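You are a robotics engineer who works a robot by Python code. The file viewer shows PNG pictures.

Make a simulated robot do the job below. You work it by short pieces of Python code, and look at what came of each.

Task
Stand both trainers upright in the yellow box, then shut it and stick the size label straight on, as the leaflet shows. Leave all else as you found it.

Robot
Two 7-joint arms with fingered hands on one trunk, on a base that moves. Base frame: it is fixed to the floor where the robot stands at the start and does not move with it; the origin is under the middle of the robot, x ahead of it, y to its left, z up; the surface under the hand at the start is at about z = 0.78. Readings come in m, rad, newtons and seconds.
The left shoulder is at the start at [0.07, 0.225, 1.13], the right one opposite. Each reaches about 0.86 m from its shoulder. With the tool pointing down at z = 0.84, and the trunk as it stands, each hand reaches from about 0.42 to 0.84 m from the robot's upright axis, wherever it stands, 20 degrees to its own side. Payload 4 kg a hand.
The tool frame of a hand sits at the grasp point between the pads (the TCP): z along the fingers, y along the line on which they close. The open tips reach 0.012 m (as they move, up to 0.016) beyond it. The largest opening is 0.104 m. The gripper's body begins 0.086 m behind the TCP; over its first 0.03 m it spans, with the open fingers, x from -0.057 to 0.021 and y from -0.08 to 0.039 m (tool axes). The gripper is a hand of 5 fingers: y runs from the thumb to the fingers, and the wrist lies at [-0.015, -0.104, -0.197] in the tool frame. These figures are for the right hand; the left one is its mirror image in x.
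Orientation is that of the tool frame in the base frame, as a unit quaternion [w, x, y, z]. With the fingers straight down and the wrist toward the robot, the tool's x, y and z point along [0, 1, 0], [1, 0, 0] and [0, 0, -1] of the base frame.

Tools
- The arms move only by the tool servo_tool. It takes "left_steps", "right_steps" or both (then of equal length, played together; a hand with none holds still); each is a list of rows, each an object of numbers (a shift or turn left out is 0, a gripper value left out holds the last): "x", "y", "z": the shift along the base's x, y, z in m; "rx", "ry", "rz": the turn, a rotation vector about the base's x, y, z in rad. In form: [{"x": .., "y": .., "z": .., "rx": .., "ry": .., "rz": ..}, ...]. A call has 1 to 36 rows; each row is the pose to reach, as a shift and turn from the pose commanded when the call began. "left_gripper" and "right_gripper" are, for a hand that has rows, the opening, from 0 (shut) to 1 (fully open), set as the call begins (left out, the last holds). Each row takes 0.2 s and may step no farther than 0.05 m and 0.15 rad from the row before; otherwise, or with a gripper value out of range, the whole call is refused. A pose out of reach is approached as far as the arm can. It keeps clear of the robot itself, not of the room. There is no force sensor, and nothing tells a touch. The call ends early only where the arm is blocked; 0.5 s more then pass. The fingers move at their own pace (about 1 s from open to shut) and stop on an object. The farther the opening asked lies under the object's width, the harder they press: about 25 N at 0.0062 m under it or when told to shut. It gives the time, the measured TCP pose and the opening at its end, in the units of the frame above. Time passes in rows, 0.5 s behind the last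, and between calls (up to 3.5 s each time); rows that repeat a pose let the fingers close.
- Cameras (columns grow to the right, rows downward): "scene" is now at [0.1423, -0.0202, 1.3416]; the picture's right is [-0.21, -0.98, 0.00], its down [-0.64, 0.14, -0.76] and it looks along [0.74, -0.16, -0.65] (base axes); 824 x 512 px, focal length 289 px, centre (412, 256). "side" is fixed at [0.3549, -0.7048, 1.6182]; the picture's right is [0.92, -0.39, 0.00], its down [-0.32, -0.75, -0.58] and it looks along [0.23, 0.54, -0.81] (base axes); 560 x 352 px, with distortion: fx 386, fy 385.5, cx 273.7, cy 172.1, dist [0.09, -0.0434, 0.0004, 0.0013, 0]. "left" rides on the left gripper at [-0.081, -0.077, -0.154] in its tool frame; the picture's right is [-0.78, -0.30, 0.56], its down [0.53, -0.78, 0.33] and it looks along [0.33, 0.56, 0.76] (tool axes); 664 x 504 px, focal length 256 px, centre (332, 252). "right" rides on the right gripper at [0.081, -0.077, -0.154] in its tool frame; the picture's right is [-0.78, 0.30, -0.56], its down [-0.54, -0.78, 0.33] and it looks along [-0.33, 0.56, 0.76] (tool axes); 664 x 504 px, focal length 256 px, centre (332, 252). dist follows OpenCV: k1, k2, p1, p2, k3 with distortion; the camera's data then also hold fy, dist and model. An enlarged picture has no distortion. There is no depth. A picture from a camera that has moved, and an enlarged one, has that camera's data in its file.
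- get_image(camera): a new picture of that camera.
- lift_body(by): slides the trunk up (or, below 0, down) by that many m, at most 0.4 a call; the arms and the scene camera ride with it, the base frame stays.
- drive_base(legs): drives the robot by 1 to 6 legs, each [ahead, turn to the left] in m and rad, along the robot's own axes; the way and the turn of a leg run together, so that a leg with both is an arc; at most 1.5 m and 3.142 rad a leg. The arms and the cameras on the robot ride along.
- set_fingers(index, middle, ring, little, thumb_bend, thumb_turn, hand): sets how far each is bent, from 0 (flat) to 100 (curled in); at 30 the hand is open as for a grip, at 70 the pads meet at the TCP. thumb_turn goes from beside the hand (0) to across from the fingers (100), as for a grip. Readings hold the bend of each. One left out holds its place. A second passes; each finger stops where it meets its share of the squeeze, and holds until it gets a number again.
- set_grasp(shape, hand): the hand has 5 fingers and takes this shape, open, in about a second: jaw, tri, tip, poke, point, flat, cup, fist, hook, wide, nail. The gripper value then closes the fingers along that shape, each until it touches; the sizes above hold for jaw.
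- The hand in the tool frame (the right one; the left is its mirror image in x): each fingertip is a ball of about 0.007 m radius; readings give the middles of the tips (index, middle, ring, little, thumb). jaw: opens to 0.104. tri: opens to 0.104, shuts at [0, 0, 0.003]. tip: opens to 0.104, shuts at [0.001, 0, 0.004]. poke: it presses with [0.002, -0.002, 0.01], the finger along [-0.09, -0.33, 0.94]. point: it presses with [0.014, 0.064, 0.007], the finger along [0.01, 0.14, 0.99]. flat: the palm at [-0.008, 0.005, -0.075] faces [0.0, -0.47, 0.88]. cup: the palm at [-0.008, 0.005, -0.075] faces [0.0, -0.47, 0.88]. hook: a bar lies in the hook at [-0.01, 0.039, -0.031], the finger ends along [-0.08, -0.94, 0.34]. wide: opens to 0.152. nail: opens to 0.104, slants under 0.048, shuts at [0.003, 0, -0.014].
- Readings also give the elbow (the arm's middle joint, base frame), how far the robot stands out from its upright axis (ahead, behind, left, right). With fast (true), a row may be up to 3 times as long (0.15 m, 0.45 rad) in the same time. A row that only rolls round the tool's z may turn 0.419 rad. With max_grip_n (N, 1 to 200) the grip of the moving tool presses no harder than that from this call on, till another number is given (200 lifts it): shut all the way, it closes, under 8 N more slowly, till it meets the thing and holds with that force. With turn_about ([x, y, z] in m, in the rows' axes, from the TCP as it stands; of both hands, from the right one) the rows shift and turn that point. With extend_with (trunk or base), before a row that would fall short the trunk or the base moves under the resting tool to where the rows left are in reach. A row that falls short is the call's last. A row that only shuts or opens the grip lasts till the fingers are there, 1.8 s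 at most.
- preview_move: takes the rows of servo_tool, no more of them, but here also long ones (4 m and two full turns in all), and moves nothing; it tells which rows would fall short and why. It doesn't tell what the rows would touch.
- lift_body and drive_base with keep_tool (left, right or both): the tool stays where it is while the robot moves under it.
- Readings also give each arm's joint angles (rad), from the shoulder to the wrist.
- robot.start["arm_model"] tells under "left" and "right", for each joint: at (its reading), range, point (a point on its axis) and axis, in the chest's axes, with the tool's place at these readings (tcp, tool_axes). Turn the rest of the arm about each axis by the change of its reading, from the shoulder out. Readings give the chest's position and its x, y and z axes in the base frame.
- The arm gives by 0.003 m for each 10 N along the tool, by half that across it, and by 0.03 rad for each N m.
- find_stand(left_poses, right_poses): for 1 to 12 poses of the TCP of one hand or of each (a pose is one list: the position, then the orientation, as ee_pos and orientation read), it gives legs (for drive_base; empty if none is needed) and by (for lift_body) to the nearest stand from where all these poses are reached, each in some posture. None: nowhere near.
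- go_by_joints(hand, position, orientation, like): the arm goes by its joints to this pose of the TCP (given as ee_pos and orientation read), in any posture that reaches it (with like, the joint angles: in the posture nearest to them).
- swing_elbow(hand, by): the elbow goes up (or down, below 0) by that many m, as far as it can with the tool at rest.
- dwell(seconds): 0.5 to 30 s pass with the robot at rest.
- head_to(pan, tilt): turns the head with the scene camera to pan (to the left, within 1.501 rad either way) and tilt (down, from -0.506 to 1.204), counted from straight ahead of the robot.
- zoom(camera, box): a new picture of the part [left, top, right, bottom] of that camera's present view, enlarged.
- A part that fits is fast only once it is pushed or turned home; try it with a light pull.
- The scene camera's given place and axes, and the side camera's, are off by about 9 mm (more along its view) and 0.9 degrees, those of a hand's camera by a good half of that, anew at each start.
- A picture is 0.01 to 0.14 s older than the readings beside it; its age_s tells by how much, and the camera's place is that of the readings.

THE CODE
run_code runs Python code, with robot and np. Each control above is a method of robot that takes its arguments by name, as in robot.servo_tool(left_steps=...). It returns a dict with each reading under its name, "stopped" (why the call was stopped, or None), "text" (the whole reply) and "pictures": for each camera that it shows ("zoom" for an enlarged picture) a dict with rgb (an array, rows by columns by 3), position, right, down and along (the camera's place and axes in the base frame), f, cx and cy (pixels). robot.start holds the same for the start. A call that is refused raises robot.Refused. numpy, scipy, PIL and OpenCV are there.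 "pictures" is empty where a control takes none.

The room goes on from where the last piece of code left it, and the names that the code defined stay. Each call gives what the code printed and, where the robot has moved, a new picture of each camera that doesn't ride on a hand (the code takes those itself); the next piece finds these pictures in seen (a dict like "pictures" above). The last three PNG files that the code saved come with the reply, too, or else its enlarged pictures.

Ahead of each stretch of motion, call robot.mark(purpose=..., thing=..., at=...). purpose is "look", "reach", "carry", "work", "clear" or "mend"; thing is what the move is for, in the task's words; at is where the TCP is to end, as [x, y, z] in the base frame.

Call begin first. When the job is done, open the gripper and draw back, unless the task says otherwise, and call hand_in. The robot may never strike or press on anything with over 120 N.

Request:
begin()

```text
The code runs in /workdir/runs/start0.
time: 0.0
left_ee_pos: [0.6073, 0.1129, 1.0142]
left_orientation: [0.0, 0.707, 0.707, 0.0]
left_gripper_width: 0.1038
left_shape: jaw
left_bend: [30.0, 30.0, 30.0, 30.0, 30.0, 97.0]
left_fingertips: [[-0.0063, 0.0579, 0.0024], [0.0111, 0.0584, 0.0043], [0.028, 0.0596, -0.0002], [0.0427, 0.0577, -0.0187], [0.0005, -0.0592, 0.0025]]
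left_joint angles: [1.161, 0.353, -0.721, 1.705, 0.611, -1.854, 0.757]
left_elbow: [0.3631, 0.3266, 1.02]
right_ee_pos: [0.4573, -0.2231, 1.0714]
right_orientation: [-0.001, 0.708, 0.707, 0.0]
right_gripper_width: 0.1039
right_shape: jaw
right_bend: [30.0, 30.0, 30.0, 30.0, 30.0, 97.0]
right_fingertips: [[0.0059, 0.0586, 0.0025], [-0.011, 0.059, 0.0039], [-0.0278, 0.0585, 0.0001], [-0.0425, 0.0571, -0.0189], [-0.0005, -0.0591, 0.002]]
right_joint angles: [1.518, 1.028, -0.983, 2.239, 1.281, -1.751, 1.082]
right_elbow: [0.2571, -0.4973, 1.1333]
trunk travel left (down, up): [-0.625, 0.315]
robot x, y, heading: [-0.0001, -0.0026, -0.001]
stands out: [0.684, 0.27, 0.402, 0.573]
chest position: [0.0001, -0.0007, 1.1308]
chest axes: [[1.0, 0.0, -0.0002], [0.0, 1.0, 0.0001], [0.0002, -0.0001, 1.0]]
head pan, tilt: [-0.215, 0.712]
at 0 s; pictures: scene, side
```

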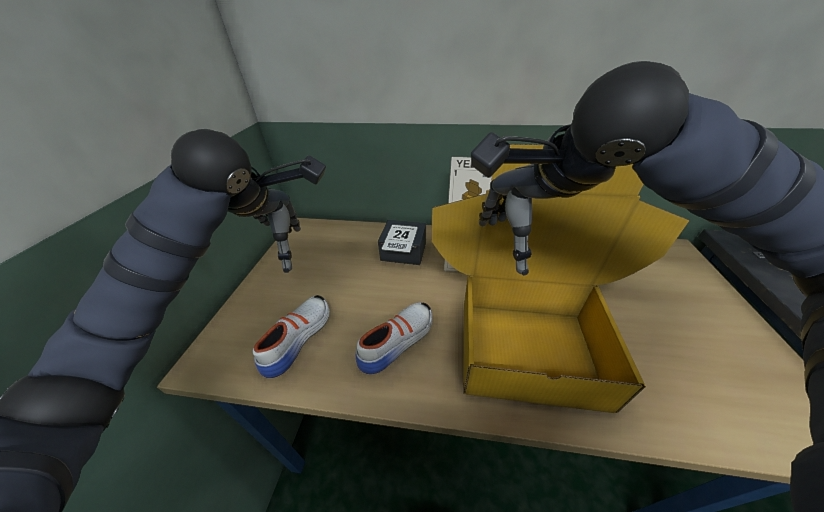

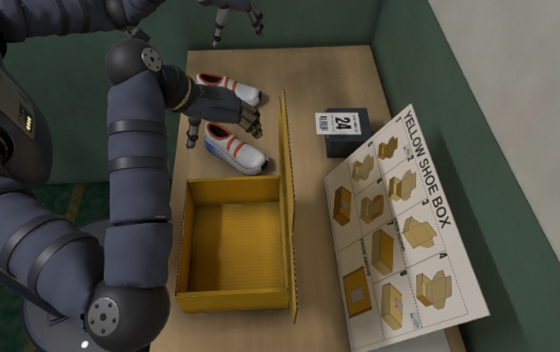

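```python
import numpy as np
from PIL import Image
def sv(p,name):
    Image.fromarray(p['rgb']).save(name)
r=robot.zoom(camera='side',box=[320,95,500,352])
print(r['text']); sv(r['pictures']['zoom'],'a.png')
r=robot.zoom(camera='side',box=[320,130,440,250])
sv(r['pictures']['zoom'],'b.png')
r=robot.zoom(camera='side',box=[330,220,470,352])
sv(r['pictures']['zoom'],'c.png')
print(robot.start.keys())
print(robot.start['arm_model'])
```

```text
1.38 times; it has an f, cx and cy of its own
dict_keys(['stopped', 'text', 'time', 'left_ee_pos', 'left_orientation', 'left_gripper_width', 'left_shape', 'left_bend', 'left_fingertips', 'left_joint angles', 'left_elbow', 'right_ee_pos', 'right_orientation', 'right_gripper_width', 'right_shape', 'right_bend', 'right_fingertips', 'right_joint angles', 'right_elbow', 'trunk travel left (down, up)', 'robot x, y, heading', 'stands out', 'chest position', 'chest axes', 'head pan, tilt', 'pictures', 'arm_model'])
{'left': {'at': [1.16082, 0.35273, -0.721, 1.70536, 0.61121, -1.85424, 0.75835], 'range': [[-1.15192, 2.96706], [-0.40143, 2.56563], [-2.56563, 2.56563], [0.03491, 2.51327], [-2.86234, 2.86234], [-2.00713, 2.00713], [-3.00197, 3.00197]], 'point': [[0.0698, 0.1551, 0.0001], [0.0698, 0.2251, 0.0001], [0.155, 0.2593, -0.037], [0.364, 0.3267, -0.1114], [0.421, 0.2664, -0.0534], [0.5028, 0.1272, 0.0821], [0.5359, 0.1272, 0.0382]], 'axis': [[0.0, -1.0, 0.0001], [0.3984, 0.0001, 0.9172], [-0.8607, -0.3454, 0.3739], [-0.025, -0.705, -0.7088], [-0.3884, 0.6601, -0.6429], [-0.5491, -0.7261, -0.4138], [-0.6019, 0.0, 0.7986]], 'slides': [False, False, False, False, False, False, False], 'tcp': [0.6073, 0.1122, -0.1151], 'tool_axes': [[-0.0001, 1.0, -0.0001], [1.0, 0.0001, 0.0001], [0.0001, -0.0001, -1.0]]}, 'right': {'at': [1.51931, 1.0287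, -0.98332, 2.23908, 1.28194, -1.75109, 1.0821], 'range': [[-1.15192, 2.96706], [-0.40143, 2.56563], [-2.56563, 2.56563], [0.03491, 2.51327], [-2.86234, 2.86234], [-2.00713, 2.00713], [-3.00197, 3.00197]], 'point': [[0.0698, -0.1549, 0.0001], [0.0698, -0.2249, 0.0001], [0.1208, -0.3097, -0.0025], [0.2547, -0.499, 0.0017], [0.2979, -0.421, 0.0496], [0.3531, -0.2381, 0.1386], [0.3862, -0.2381, 0.0946]], 'axis': [[0.0, -1.0, 0.0001], [-0.0513, -0.0001, -0.9987], [0.5153, -0.8566, -0.0264], [-0.4314, -0.2859, 0.8556], [0.2619, 0.8679, 0.4221], [0.7046, -0.4708, 0.5309], [0.6018, 0.0002, -0.7986]], 'slides': [False, False, False, False, False, False, False], 'tcp': [0.4576, -0.223, -0.0587], 'tool_axes': [[0.001, 1.0, 0.0011], [1.0, -0.001, 0.0], [0.0, 0.0011, -1.0]]}}
at 0 s; pictures: a.png, b.png, c.png
```

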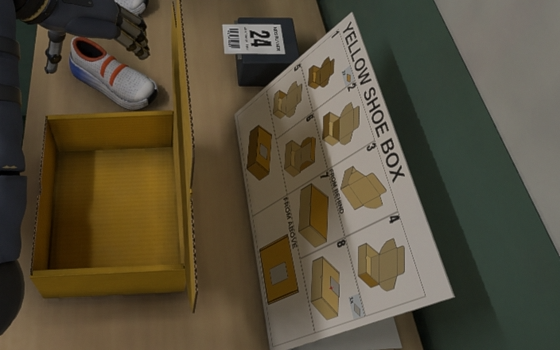

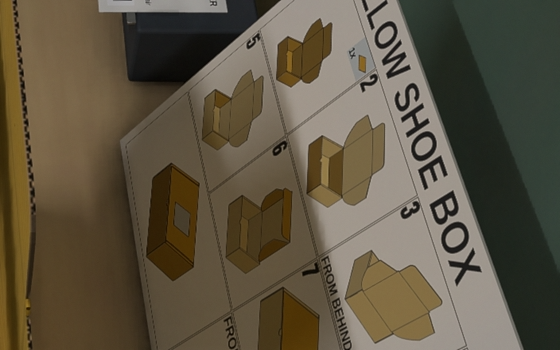

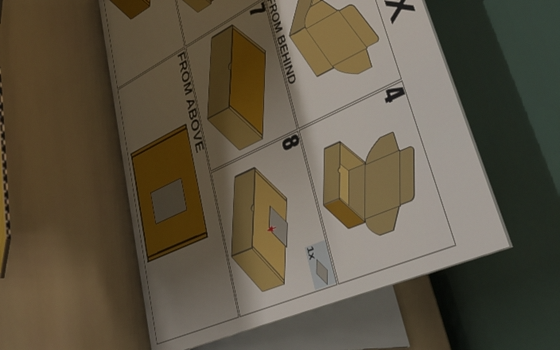

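```python
import cv2, pickle
def ray(p,u,v):
    d=np.array(p['along'])+np.array(p['right'])*(u-p['cx'])/p['f']+np.array(p['down'])*(v-p['cy'])/p['f']
    return d/np.linalg.norm(d)
def proj(p,X):
    X=np.atleast_2d(np.array(X,float))-np.array(p['position'])
    z=X@np.array(p['along'])
    return np.stack([p['cx']+p['f']*(X@np.array(p['right']))/z,p['cy']+p['f']*(X@np.array(p['down']))/z],-1)
def onz(p,u,v,z):
    d=ray(p,u,v);o=np.array(p['position']);return o+d*(z-o[2])/d[2]
def tri(obs):
    A=np.zeros((3,3));b=np.zeros(3)
    for p,u,v in obs:
        d=ray(p,u,v);M=np.eye(3)-np.outer(d,d);A+=M;b+=M@np.array(p['position'])
    X=np.linalg.solve(A,b)
    return X,[float(np.linalg.norm(np.cross(X-np.array(p['position']),ray(p,u,v)))) for p,u,v in obs]
def Z(cam,box):
    return robot.zoom(camera=cam,box=box)['pictures']['zoom']
pa=Z('side',[320,95,500,352])
print({k:v for k,v in pa.items() if k!='rgb'}, pa['rgb'].shape)
tiles=[]
for y in range(100,320,45):
    for x in (320,390):
        tiles.append(Z('side',[x,y,x+93,min(y+58,352)]))
print(len(tiles))
```

```text
{'position': array([ 0.3549, -0.7048,  1.6182]), 'right': array([ 0.9195, -0.3932,  0.    ]), 'down': array([-0.3195, -0.7472, -0.5827]), 'along': array([ 0.2291,  0.5358, -0.8127]), 'f': 532.7, 'cx': 165.1, 'cy': 105.9, 'age_s': 0.043} (350, 560, 3)
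10
at 0 s; pictures: 013_zoom.png, 014_zoom.png, 015_zoom.png
```

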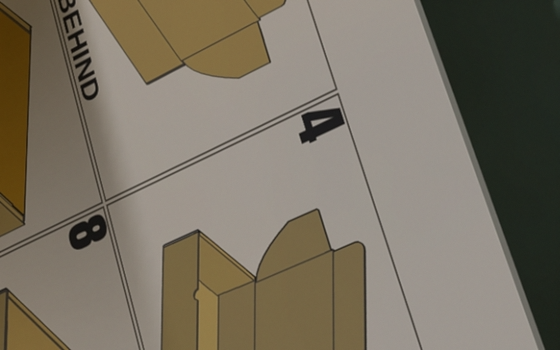

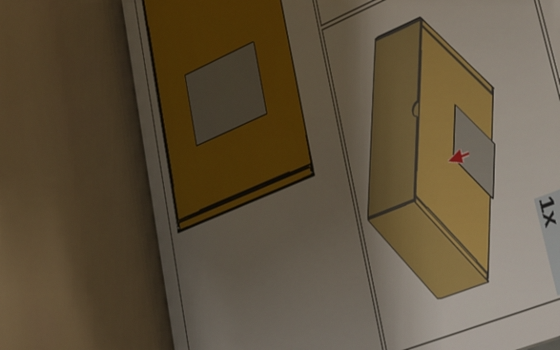

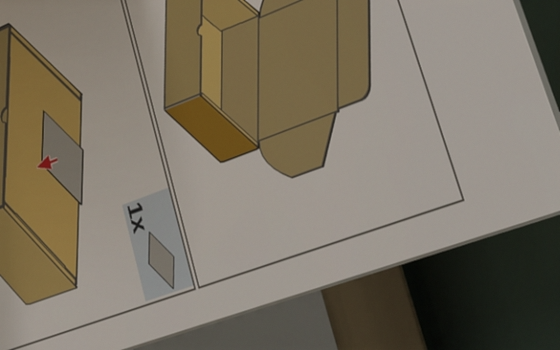

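```python
tiles=[]
for y in range(90,330,35):
    for x in (315,360,405,440):
        y2=min(y,352-58)
        tiles.append(Z('side',[x,y2,x+93,y2+58]))
src=np.float32([[353,12],[454,297],[272,356],[235,113]])
W,H=1800,1400
dst=np.float32([[0,0],[W,0],[W,H],[0,H]])
Hm=cv2.getPerspectiveTransform(dst,src)
uu,vv=np.meshgrid(np.arange(W),np.arange(H))
q=np.stack([uu,vv,np.ones_like(uu)],-1)@Hm.T
q=q[...,:2]/q[...,2:]
xn=(q[...,0]-pa['cx'])/pa['f'];yn=(q[...,1]-pa['cy'])/pa['f']
acc=np.zeros((H,W,3));ws=np.zeros((H,W))
for t in tiles:
    mu=(xn*t['f']+t['cx']).astype('f4');mv=(yn*t['f']+t['cy']).astype('f4')
    h,w=t['rgb'].shape[:2]
    wt=np.clip(np.minimum(np.minimum(mu,w-1-mu),np.minimum(mv,h-1-mv)),0,None)
    acc+=cv2.remap(t['rgb'],mu,mv,cv2.INTER_CUBIC)*wt[...,None];ws+=wt
out=(acc/np.maximum(ws,1e-6)[...,None])
out=np.clip(out*1.5,0,255).astype('u1')
Image.fromarray(out).save('a.png')
Image.fromarray(out[150:1000,:900]).resize((1350,1275)).save('b.png')
Image.fromarray(out[150:1000,900:]).resize((1350,1275)).save('c.png')
```

```text
at 0 s; pictures: a.png, b.png, c.png
```

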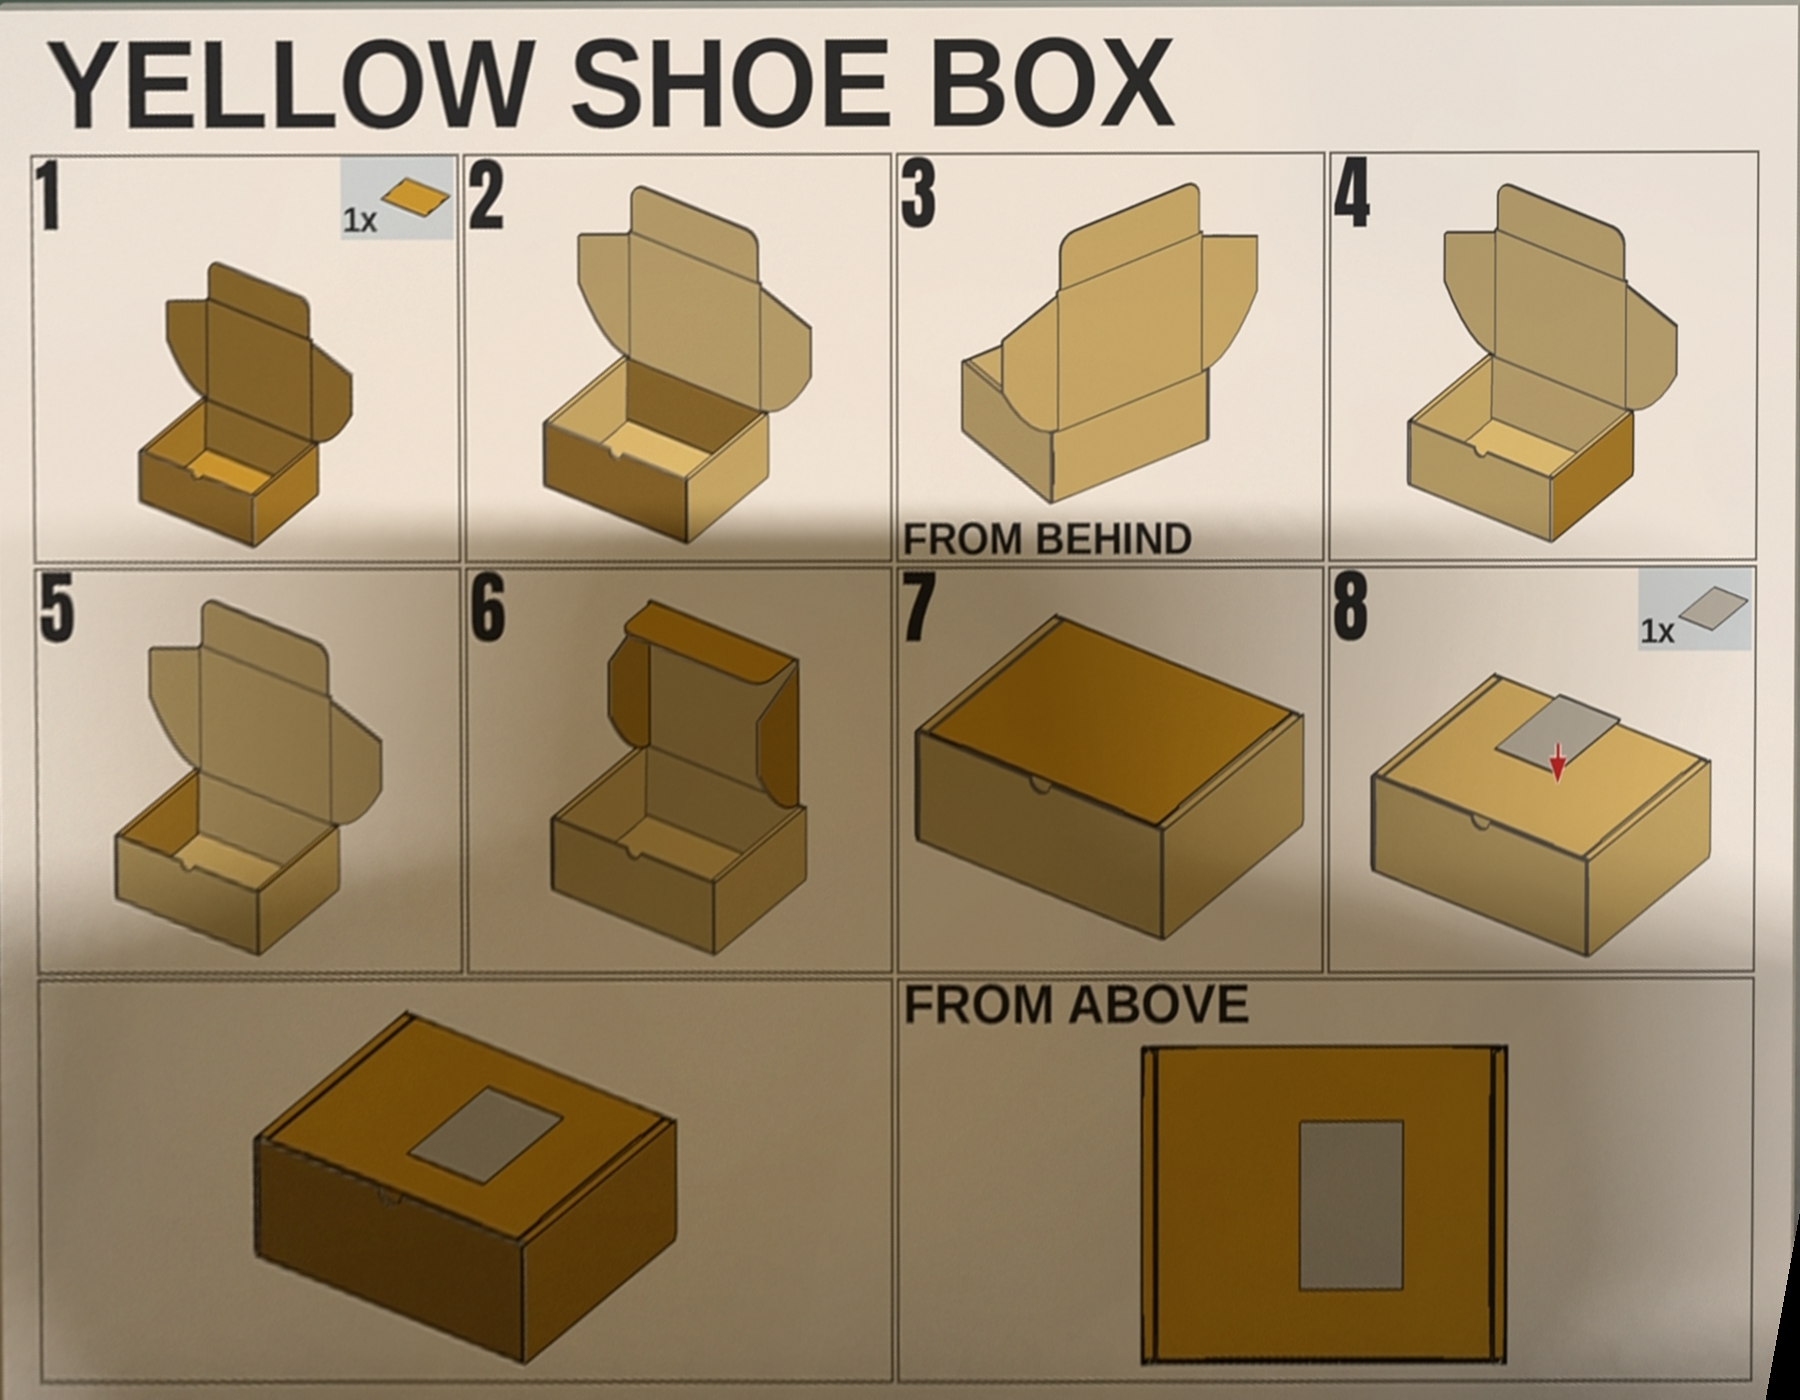

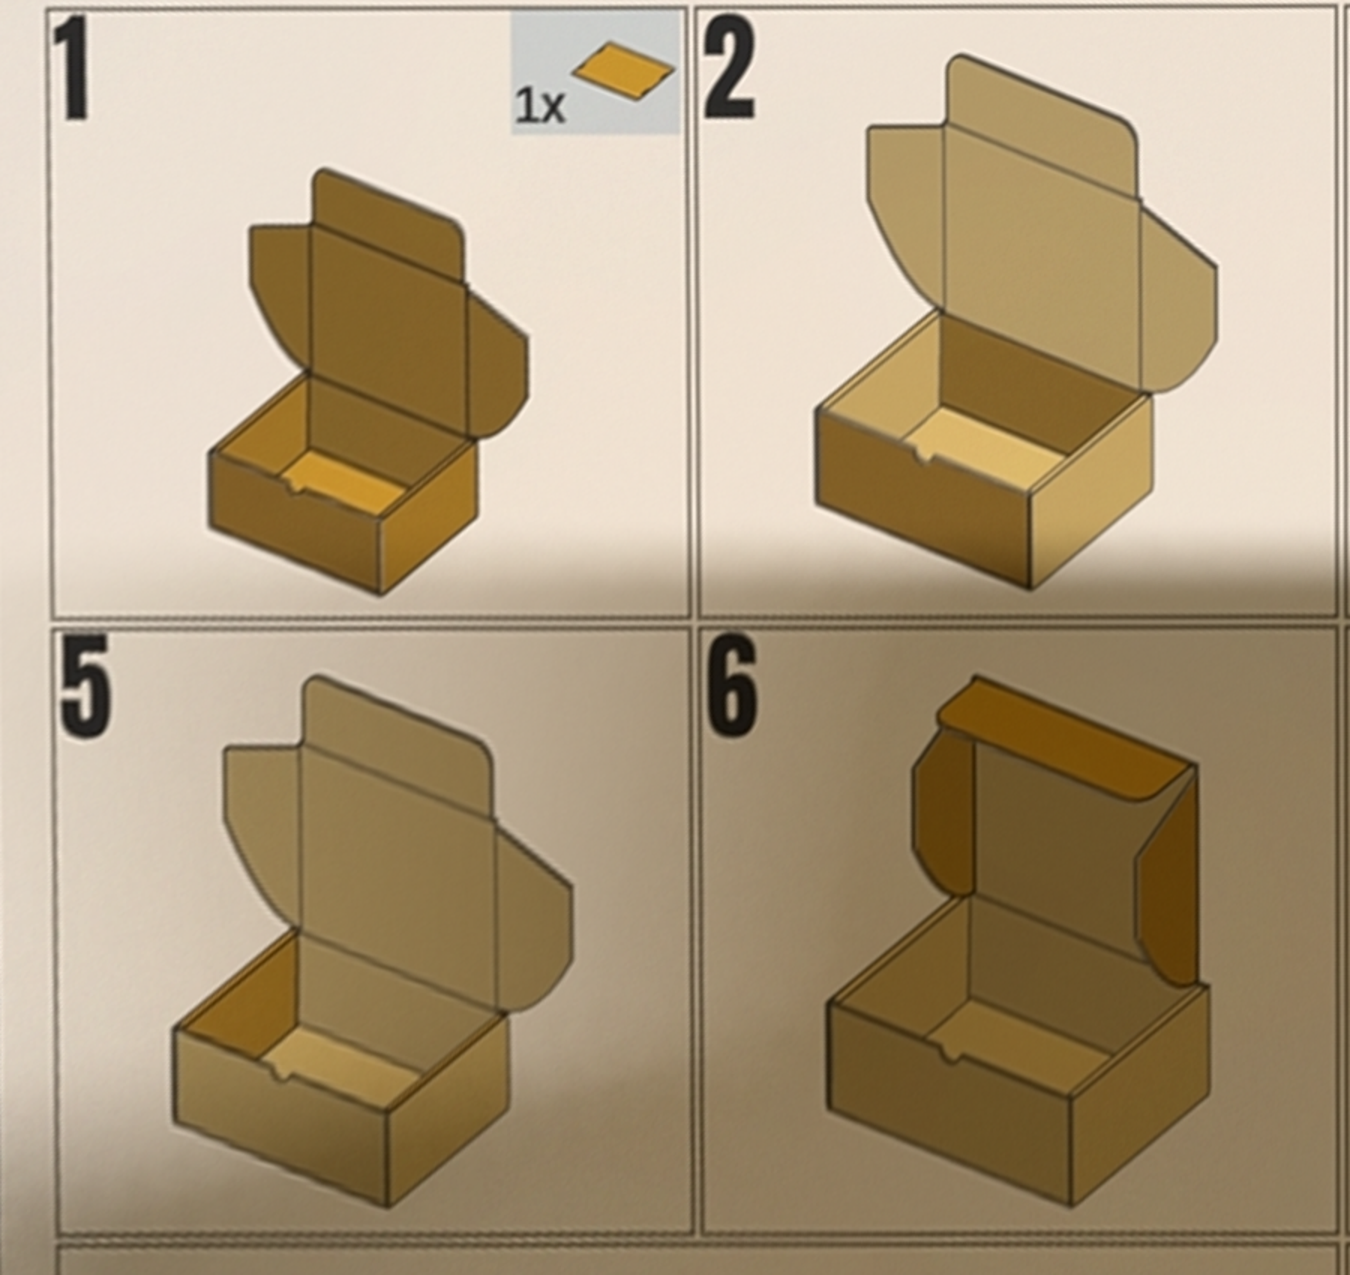

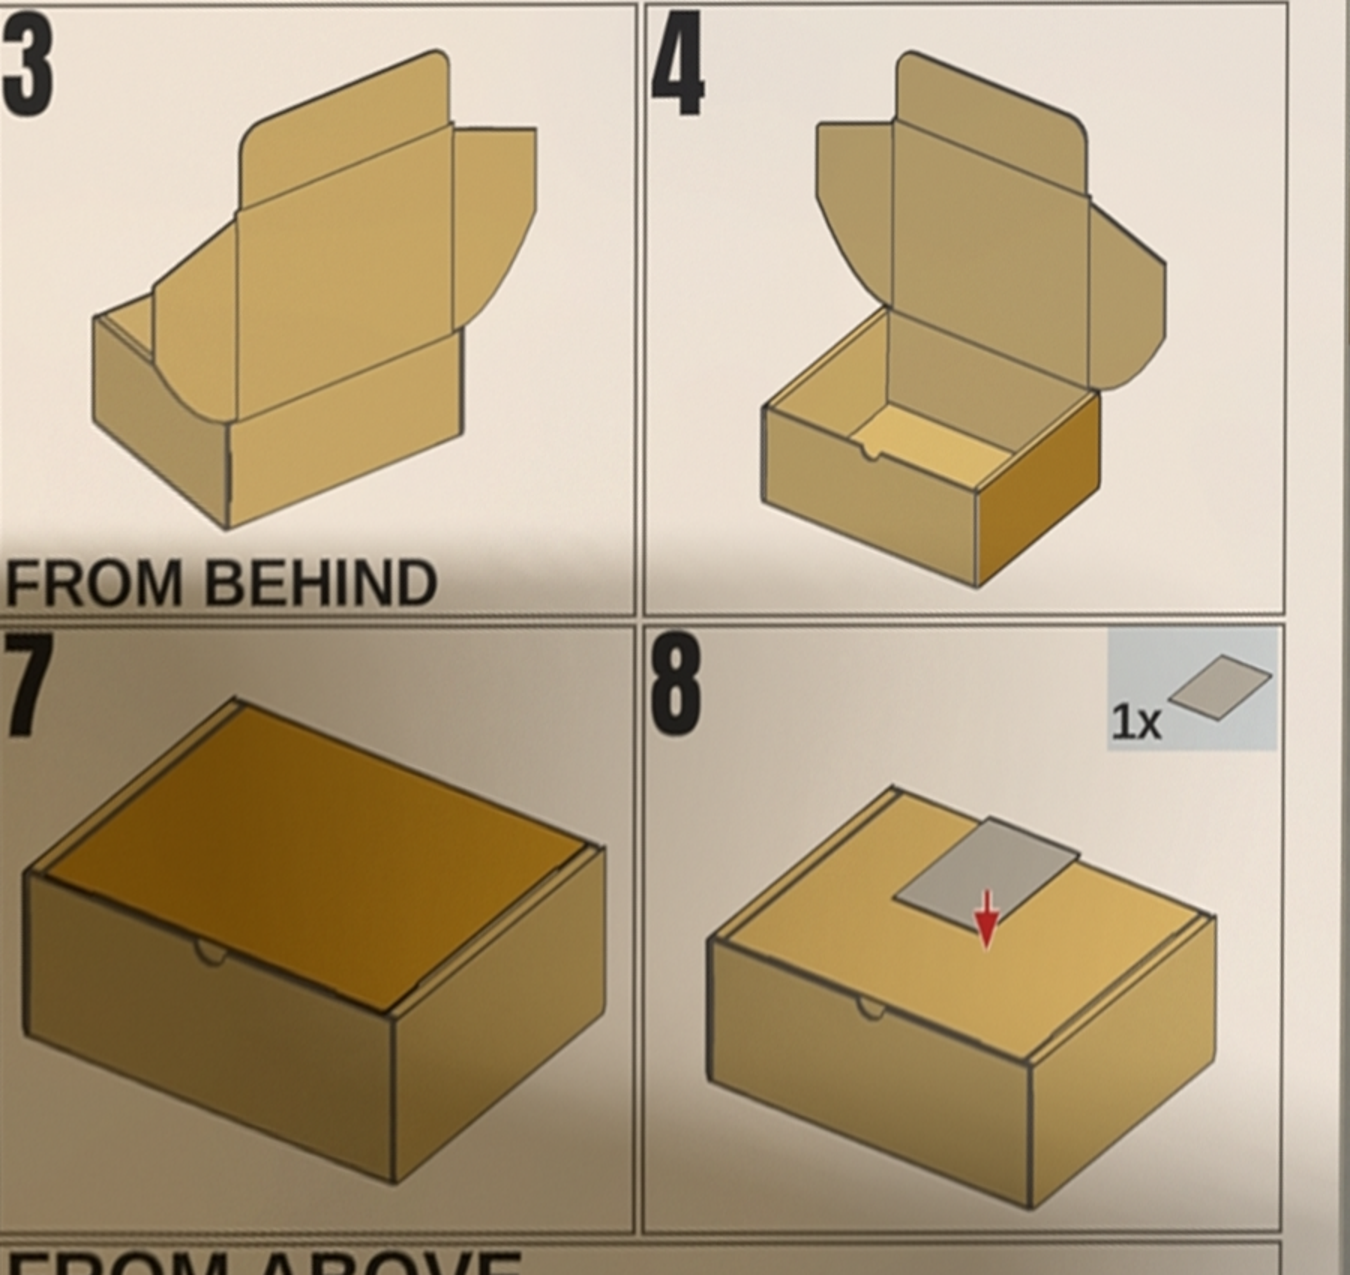

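```python
s_box=Z('scene',[420,130,700,430]); sv(s_box,'a.png')
s_sh=Z('scene',[240,275,450,395]); sv(s_sh,'b.png')
s_lab=Z('scene',[335,200,473,286]); sv(s_lab,'c.png')
print({k:v for k,v in s_box.items() if k!='rgb'})
```

```text
{'position': array([ 0.1423, -0.0202,  1.3416]), 'right': array([-0.2126, -0.9771,  0.    ]), 'down': array([-0.6385,  0.1389, -0.757 ]), 'along': array([ 0.7397, -0.1609, -0.6535]), 'f': 492.7, 'cx': 159.4, 'cy': 215.0, 'age_s': 0.028}
at 0 s; pictures: a.png, b.png, c.png
```

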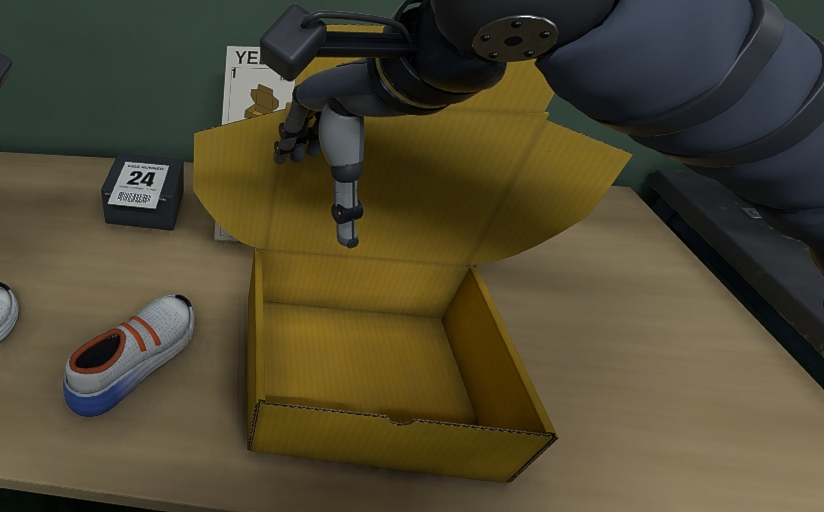

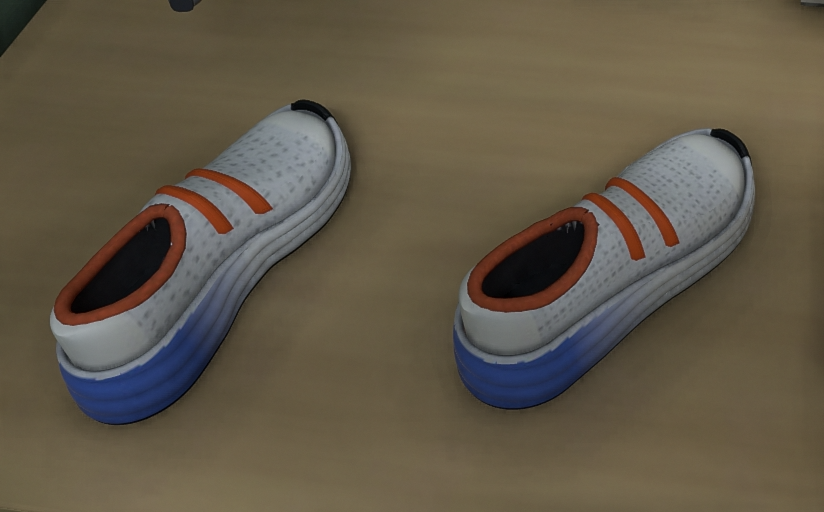

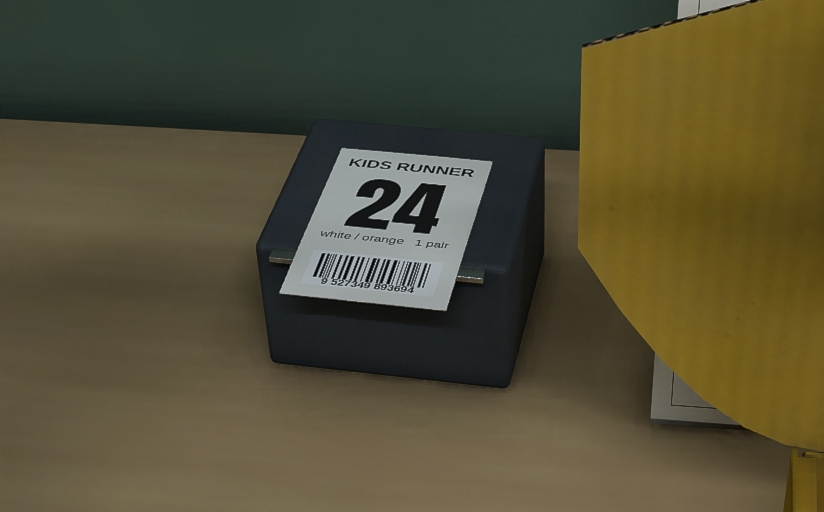

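```python
def sv2(p,name,k=2):
    im=Image.fromarray(p['rgb']); im.resize((im.width*k,im.height*k),Image.BICUBIC).save(name)
d_box=Z('side',[150,160,330,330]); sv2(d_box,'a.png')
d_sh=Z('side',[170,65,300,185]); sv2(d_sh,'b.png')
d_lab=Z('side',[295,98,388,160]); sv2(d_lab,'c.png')
```

```text
at 0 s; pictures: a.png, b.png, c.png
```

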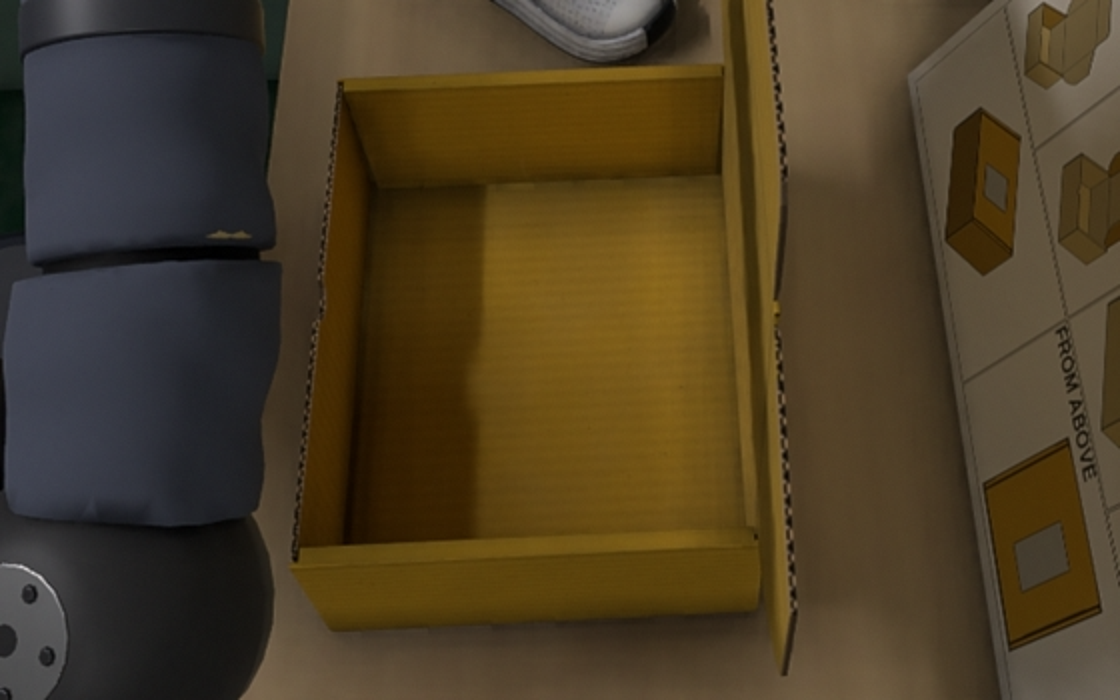

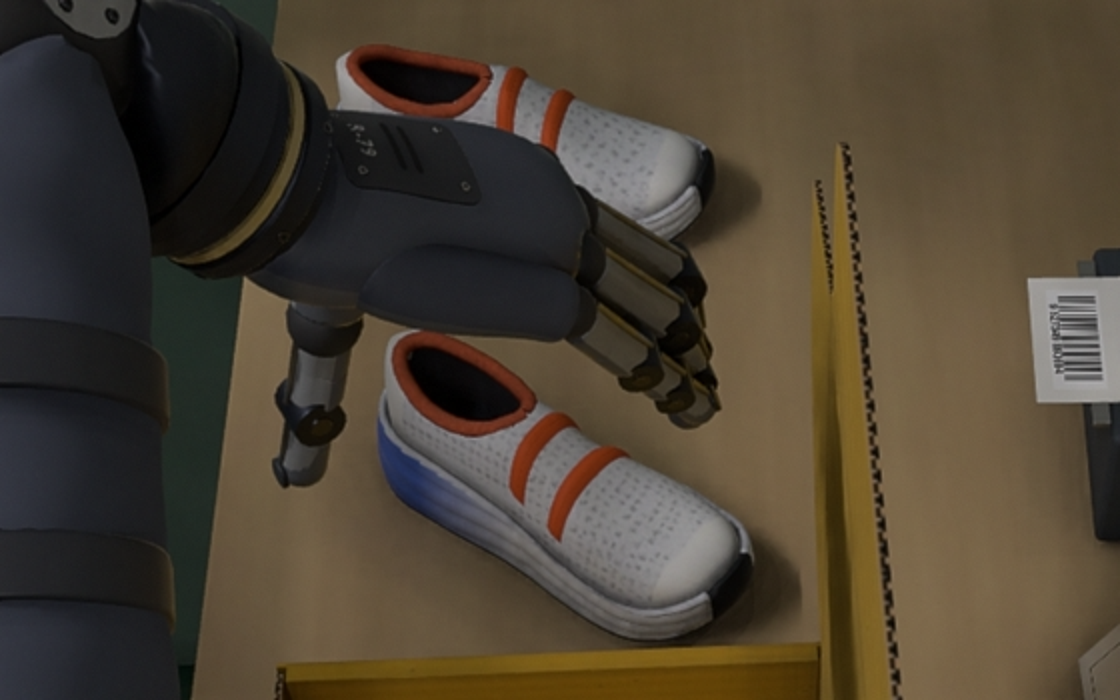

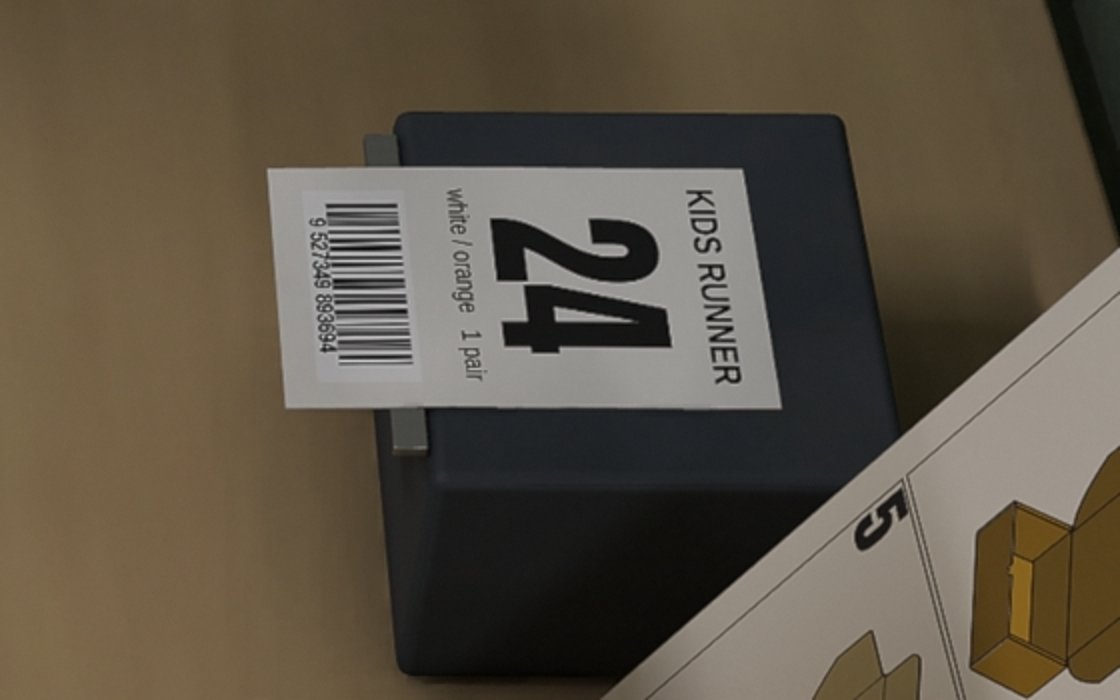

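```python
np.set_printoptions(precision=4,suppress=True,linewidth=150)
h=lambda u,v:((u+.5)/2-.5,(v+.5)/2-.5)
pairs={
'FLT':[(s_box,258,401),(d_box,*h(339,81))],
'FRT':[(s_box,557,436),(d_box,*h(292,566))],
'BLT':[(s_box,255,249),(d_box,*h(722,66))],
'BRT':[(s_box,476,266),(d_box,*h(757,543))],
'FRB':[(s_box,510,482),(d_box,*h(332,631))],
'inBL':[(s_box,264,302),(d_box,*h(721,175))],
'lTL':[(s_lab,342,148),(d_lab,*h(742,169))],
'lTR':[(s_lab,492,161),(d_lab,*h(781,408))],
'lBR':[(s_lab,447,311),(d_lab,*h(285,408))],
'lBL':[(s_lab,280,293),(d_lab,*h(268,168))],
'dispFRB':[(s_lab,510,387),(d_lab,*h(400,674))],
'flapRtop':[(s_box,631,154),(d_box,*h(793,606))],
'flapLtop':[(s_box,194,133),(d_sh,*h(843,143))],
'flapLlow':[(s_box,193,190),(d_sh,*h(817,180))],
'lidRtop':[(s_box,548,113),(d_box,*h(777,310))],
'toe2':[(s_sh,733,140),(d_sh,*h(733,580))],
'toe1':[(s_sh,314,107),(d_sh,*h(706,172))],
'collar2':[(s_sh,587,210),(d_sh,*h(531,412))],
'collar1':[(s_sh,168,207),(d_sh,*h(488,78))],
}
for k,o in pairs.items(): print(k,*tri(o))
sR=Z('scene',[480,225,560,290]); sv(sR,'a.png')
sL=Z('scene',[245,215,325,285]); sv(sL,'b.png')
```

```text
FLT [ 0.3668 -0.1661  0.8874] [0.0038643898850390713, 0.003864389885039064]
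FRT [ 0.2738 -0.4191  0.8937] [0.004557560425666303, 0.0045575604256662796]
BLT [ 0.5664 -0.2392  0.8872] [0.002333902007480364, 0.002333902007480286]
BRT [ 0.4725 -0.4922  0.8953] [0.0025147601833558774, 0.002514760183355891]
FRB [ 0.2723 -0.4199  0.795 ] [0.005636086910890909, 0.005636086910890805]
inBL [ 0.5552 -0.2568  0.7957] [0.00838132468977362, 0.00838132468977362]
lTL [ 0.8538 -0.1119  0.8527] [0.004990461517488294, 0.004990461517488373]
lTR [ 0.8229 -0.1822  0.8546] [0.004123713543315554, 0.004123713543315626]
lBR [ 0.7175 -0.1368  0.8534] [0.004810004844850377, 0.0048100048448504]
lBL [ 0.7488 -0.066   0.8516] [0.0054463922364875635, 0.005446392236487537]
dispFRB [ 0.7375 -0.1714  0.7834] [0.005351127240125596, 0.005351127240125571]
flapRtop [ 0.4468 -0.567   1.0668] [0.002073992045681923, 0.002073992045681793]
flapLtop [ 0.6082 -0.1561  1.0558] [0.009392409639534116, 0.009392409639533883]
flapLlow [ 0.5938 -0.1432  1.009 ] [0.028715963079363985, 0.02871596307936395]
lidRtop [ 0.4804 -0.4803  1.1037] [0.0006296035170010759, 0.0006296035170013963]
toe2 [ 0.5662 -0.1454  0.8123] [0.004512388546132278, 0.004512388546132263]
toe1 [0.6534 0.103  0.807 ] [0.006217198644220145, 0.006217198644220297]
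collar2 [ 0.5085 -0.0495  0.8491] [0.0051274644552170845, 0.005127464455217131]
collar1 [0.5623 0.1693 0.846 ] [0.007156188747051214, 0.007156188747051101]
at 0 s; pictures: a.png, b.png
```

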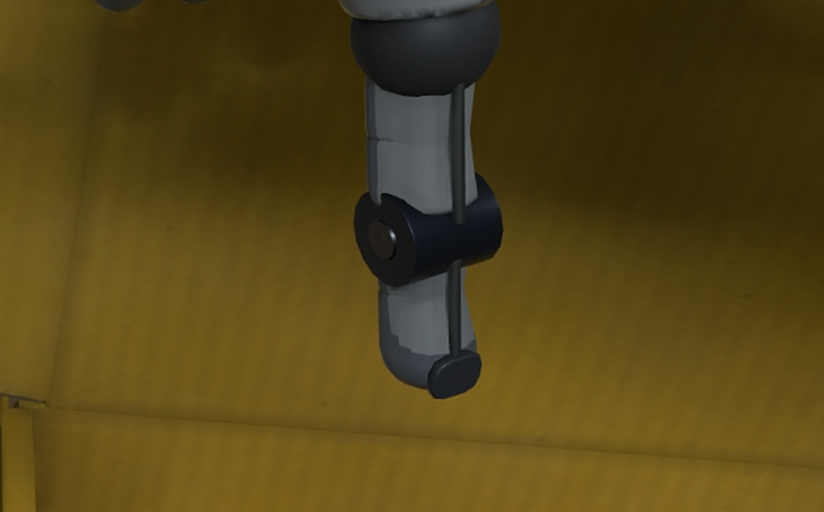

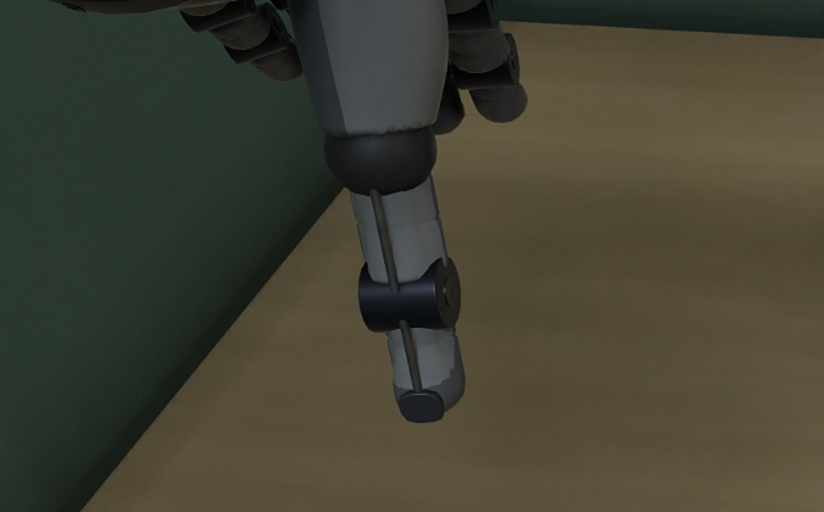

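```python
L0=robot.get_image(camera='left')['pictures']['left']; sv2(L0,'a.png')
R0=robot.get_image(camera='right')['pictures']['right']; sv2(R0,'b.png')
for p in (L0,R0): print({k:v for k,v in p.items() if k!='rgb'})
```

```text
{'position': array([0.5302, 0.0299, 1.1688]), 'right': array([-0.2941, -0.7766, -0.5571]), 'down': array([-0.7779,  0.5332, -0.3326]), 'along': array([ 0.5554,  0.3355, -0.7609]), 'f': 255.5, 'cx': 332.0, 'cy': 252.0, 'age_s': 0.047}
{'position': array([ 0.3805, -0.1415,  1.2251]), 'right': array([ 0.2944, -0.7771,  0.5562]), 'down': array([-0.7772, -0.5334, -0.3338]), 'along': array([ 0.5562, -0.334 , -0.761 ]), 'f': 255.5, 'cx': 332.0, 'cy': 252.0, 'age_s': 0.038}
at 0 s; pictures: a.png, b.png
```

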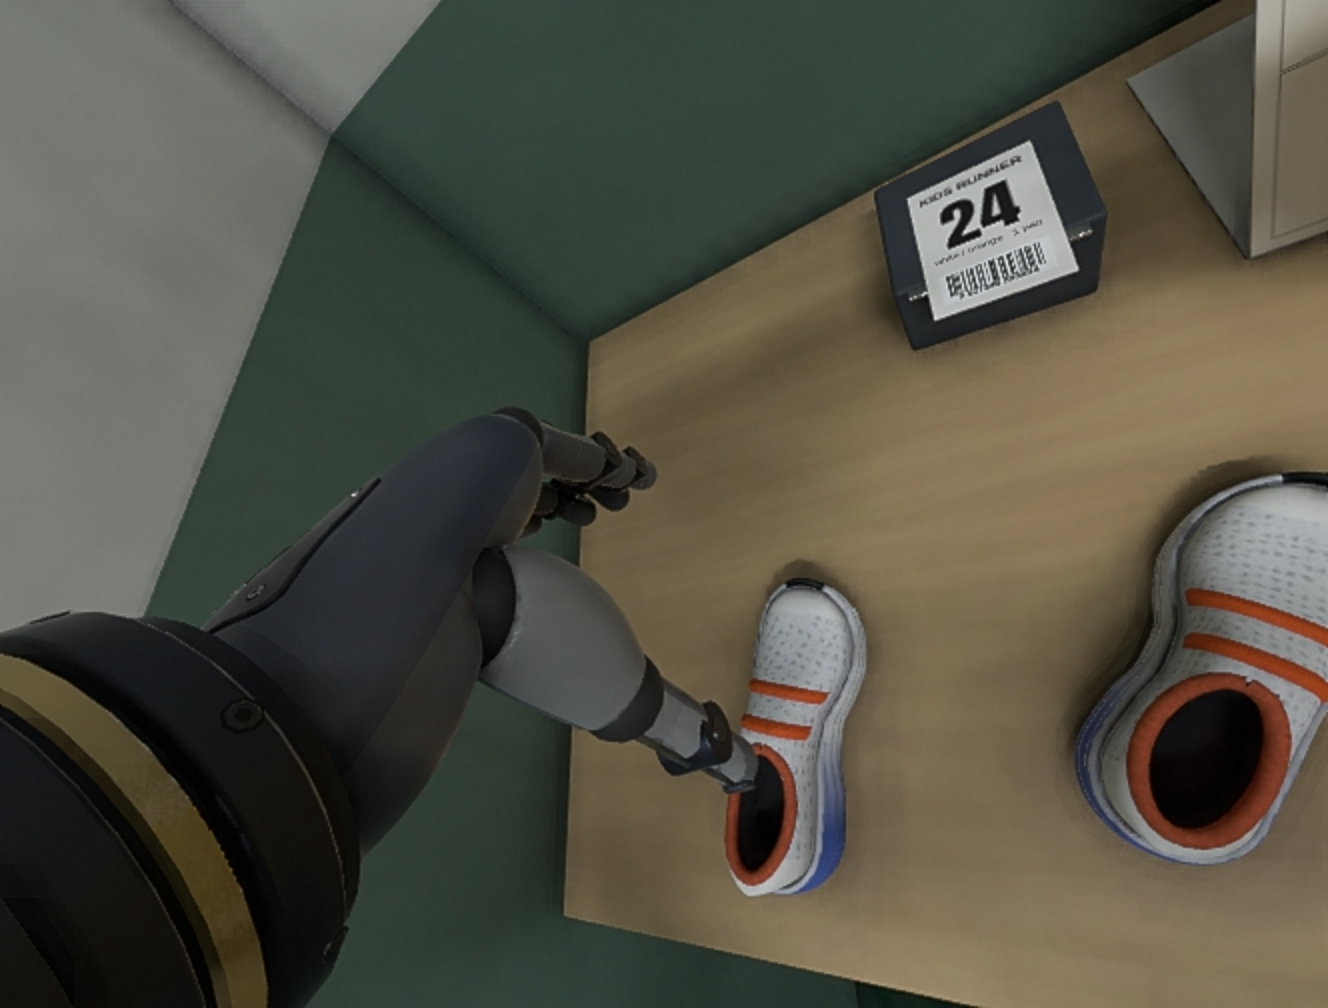

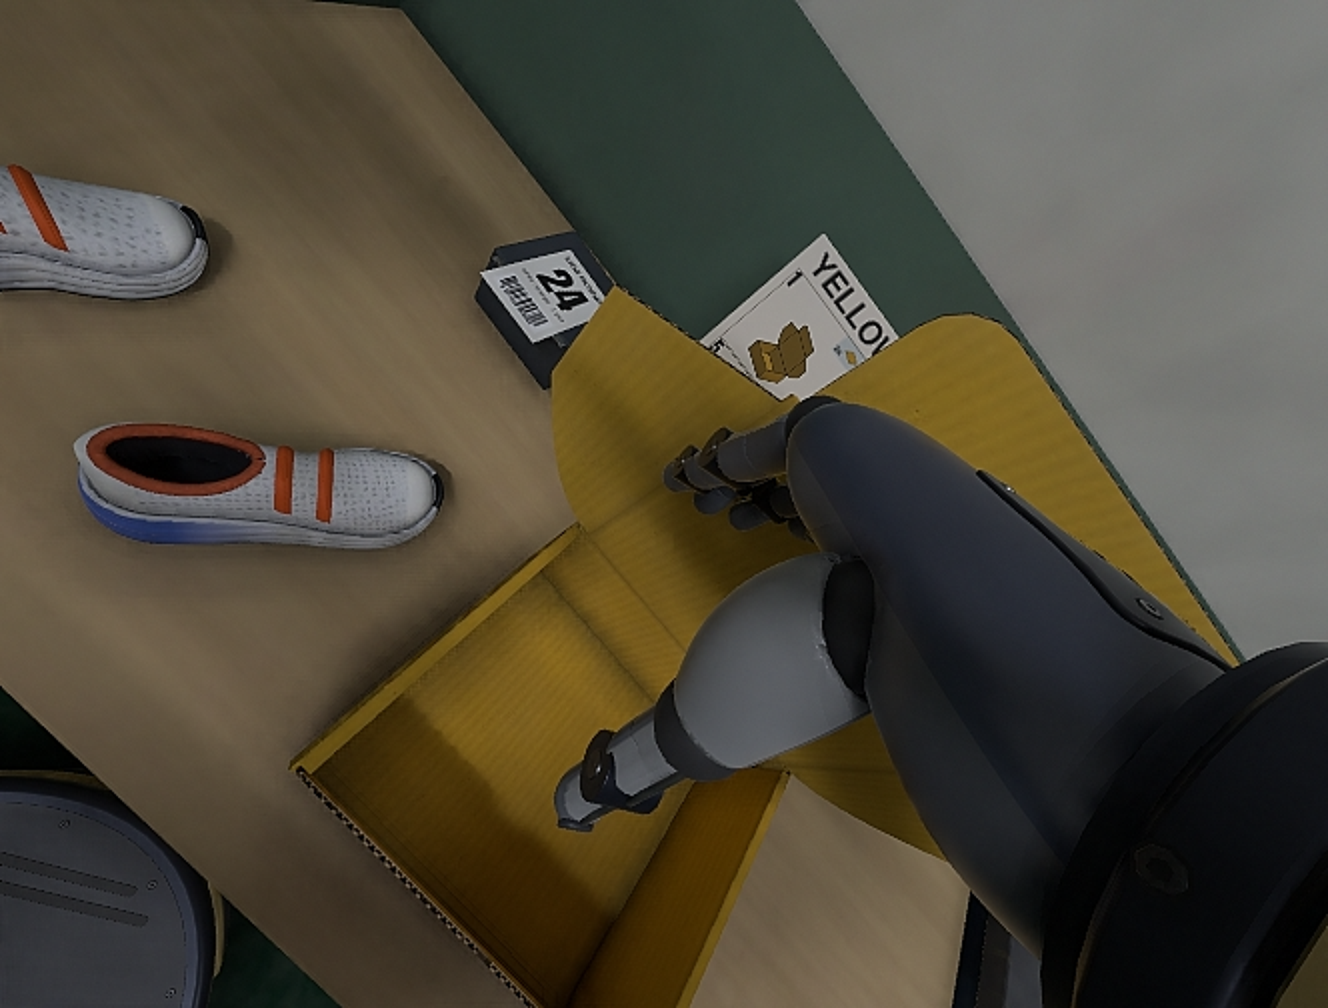

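```python
L_lab=Z('left',[420,40,570,180]); sv2(L_lab,'a.png')
R_lab=Z('right',[220,100,330,200]); sv2(R_lab,'b.png')
R_box=Z('right',[130,230,420,450]); sv2(R_box,'c.png')
```

```text
at 0 s; pictures: a.png, b.png, c.png
```

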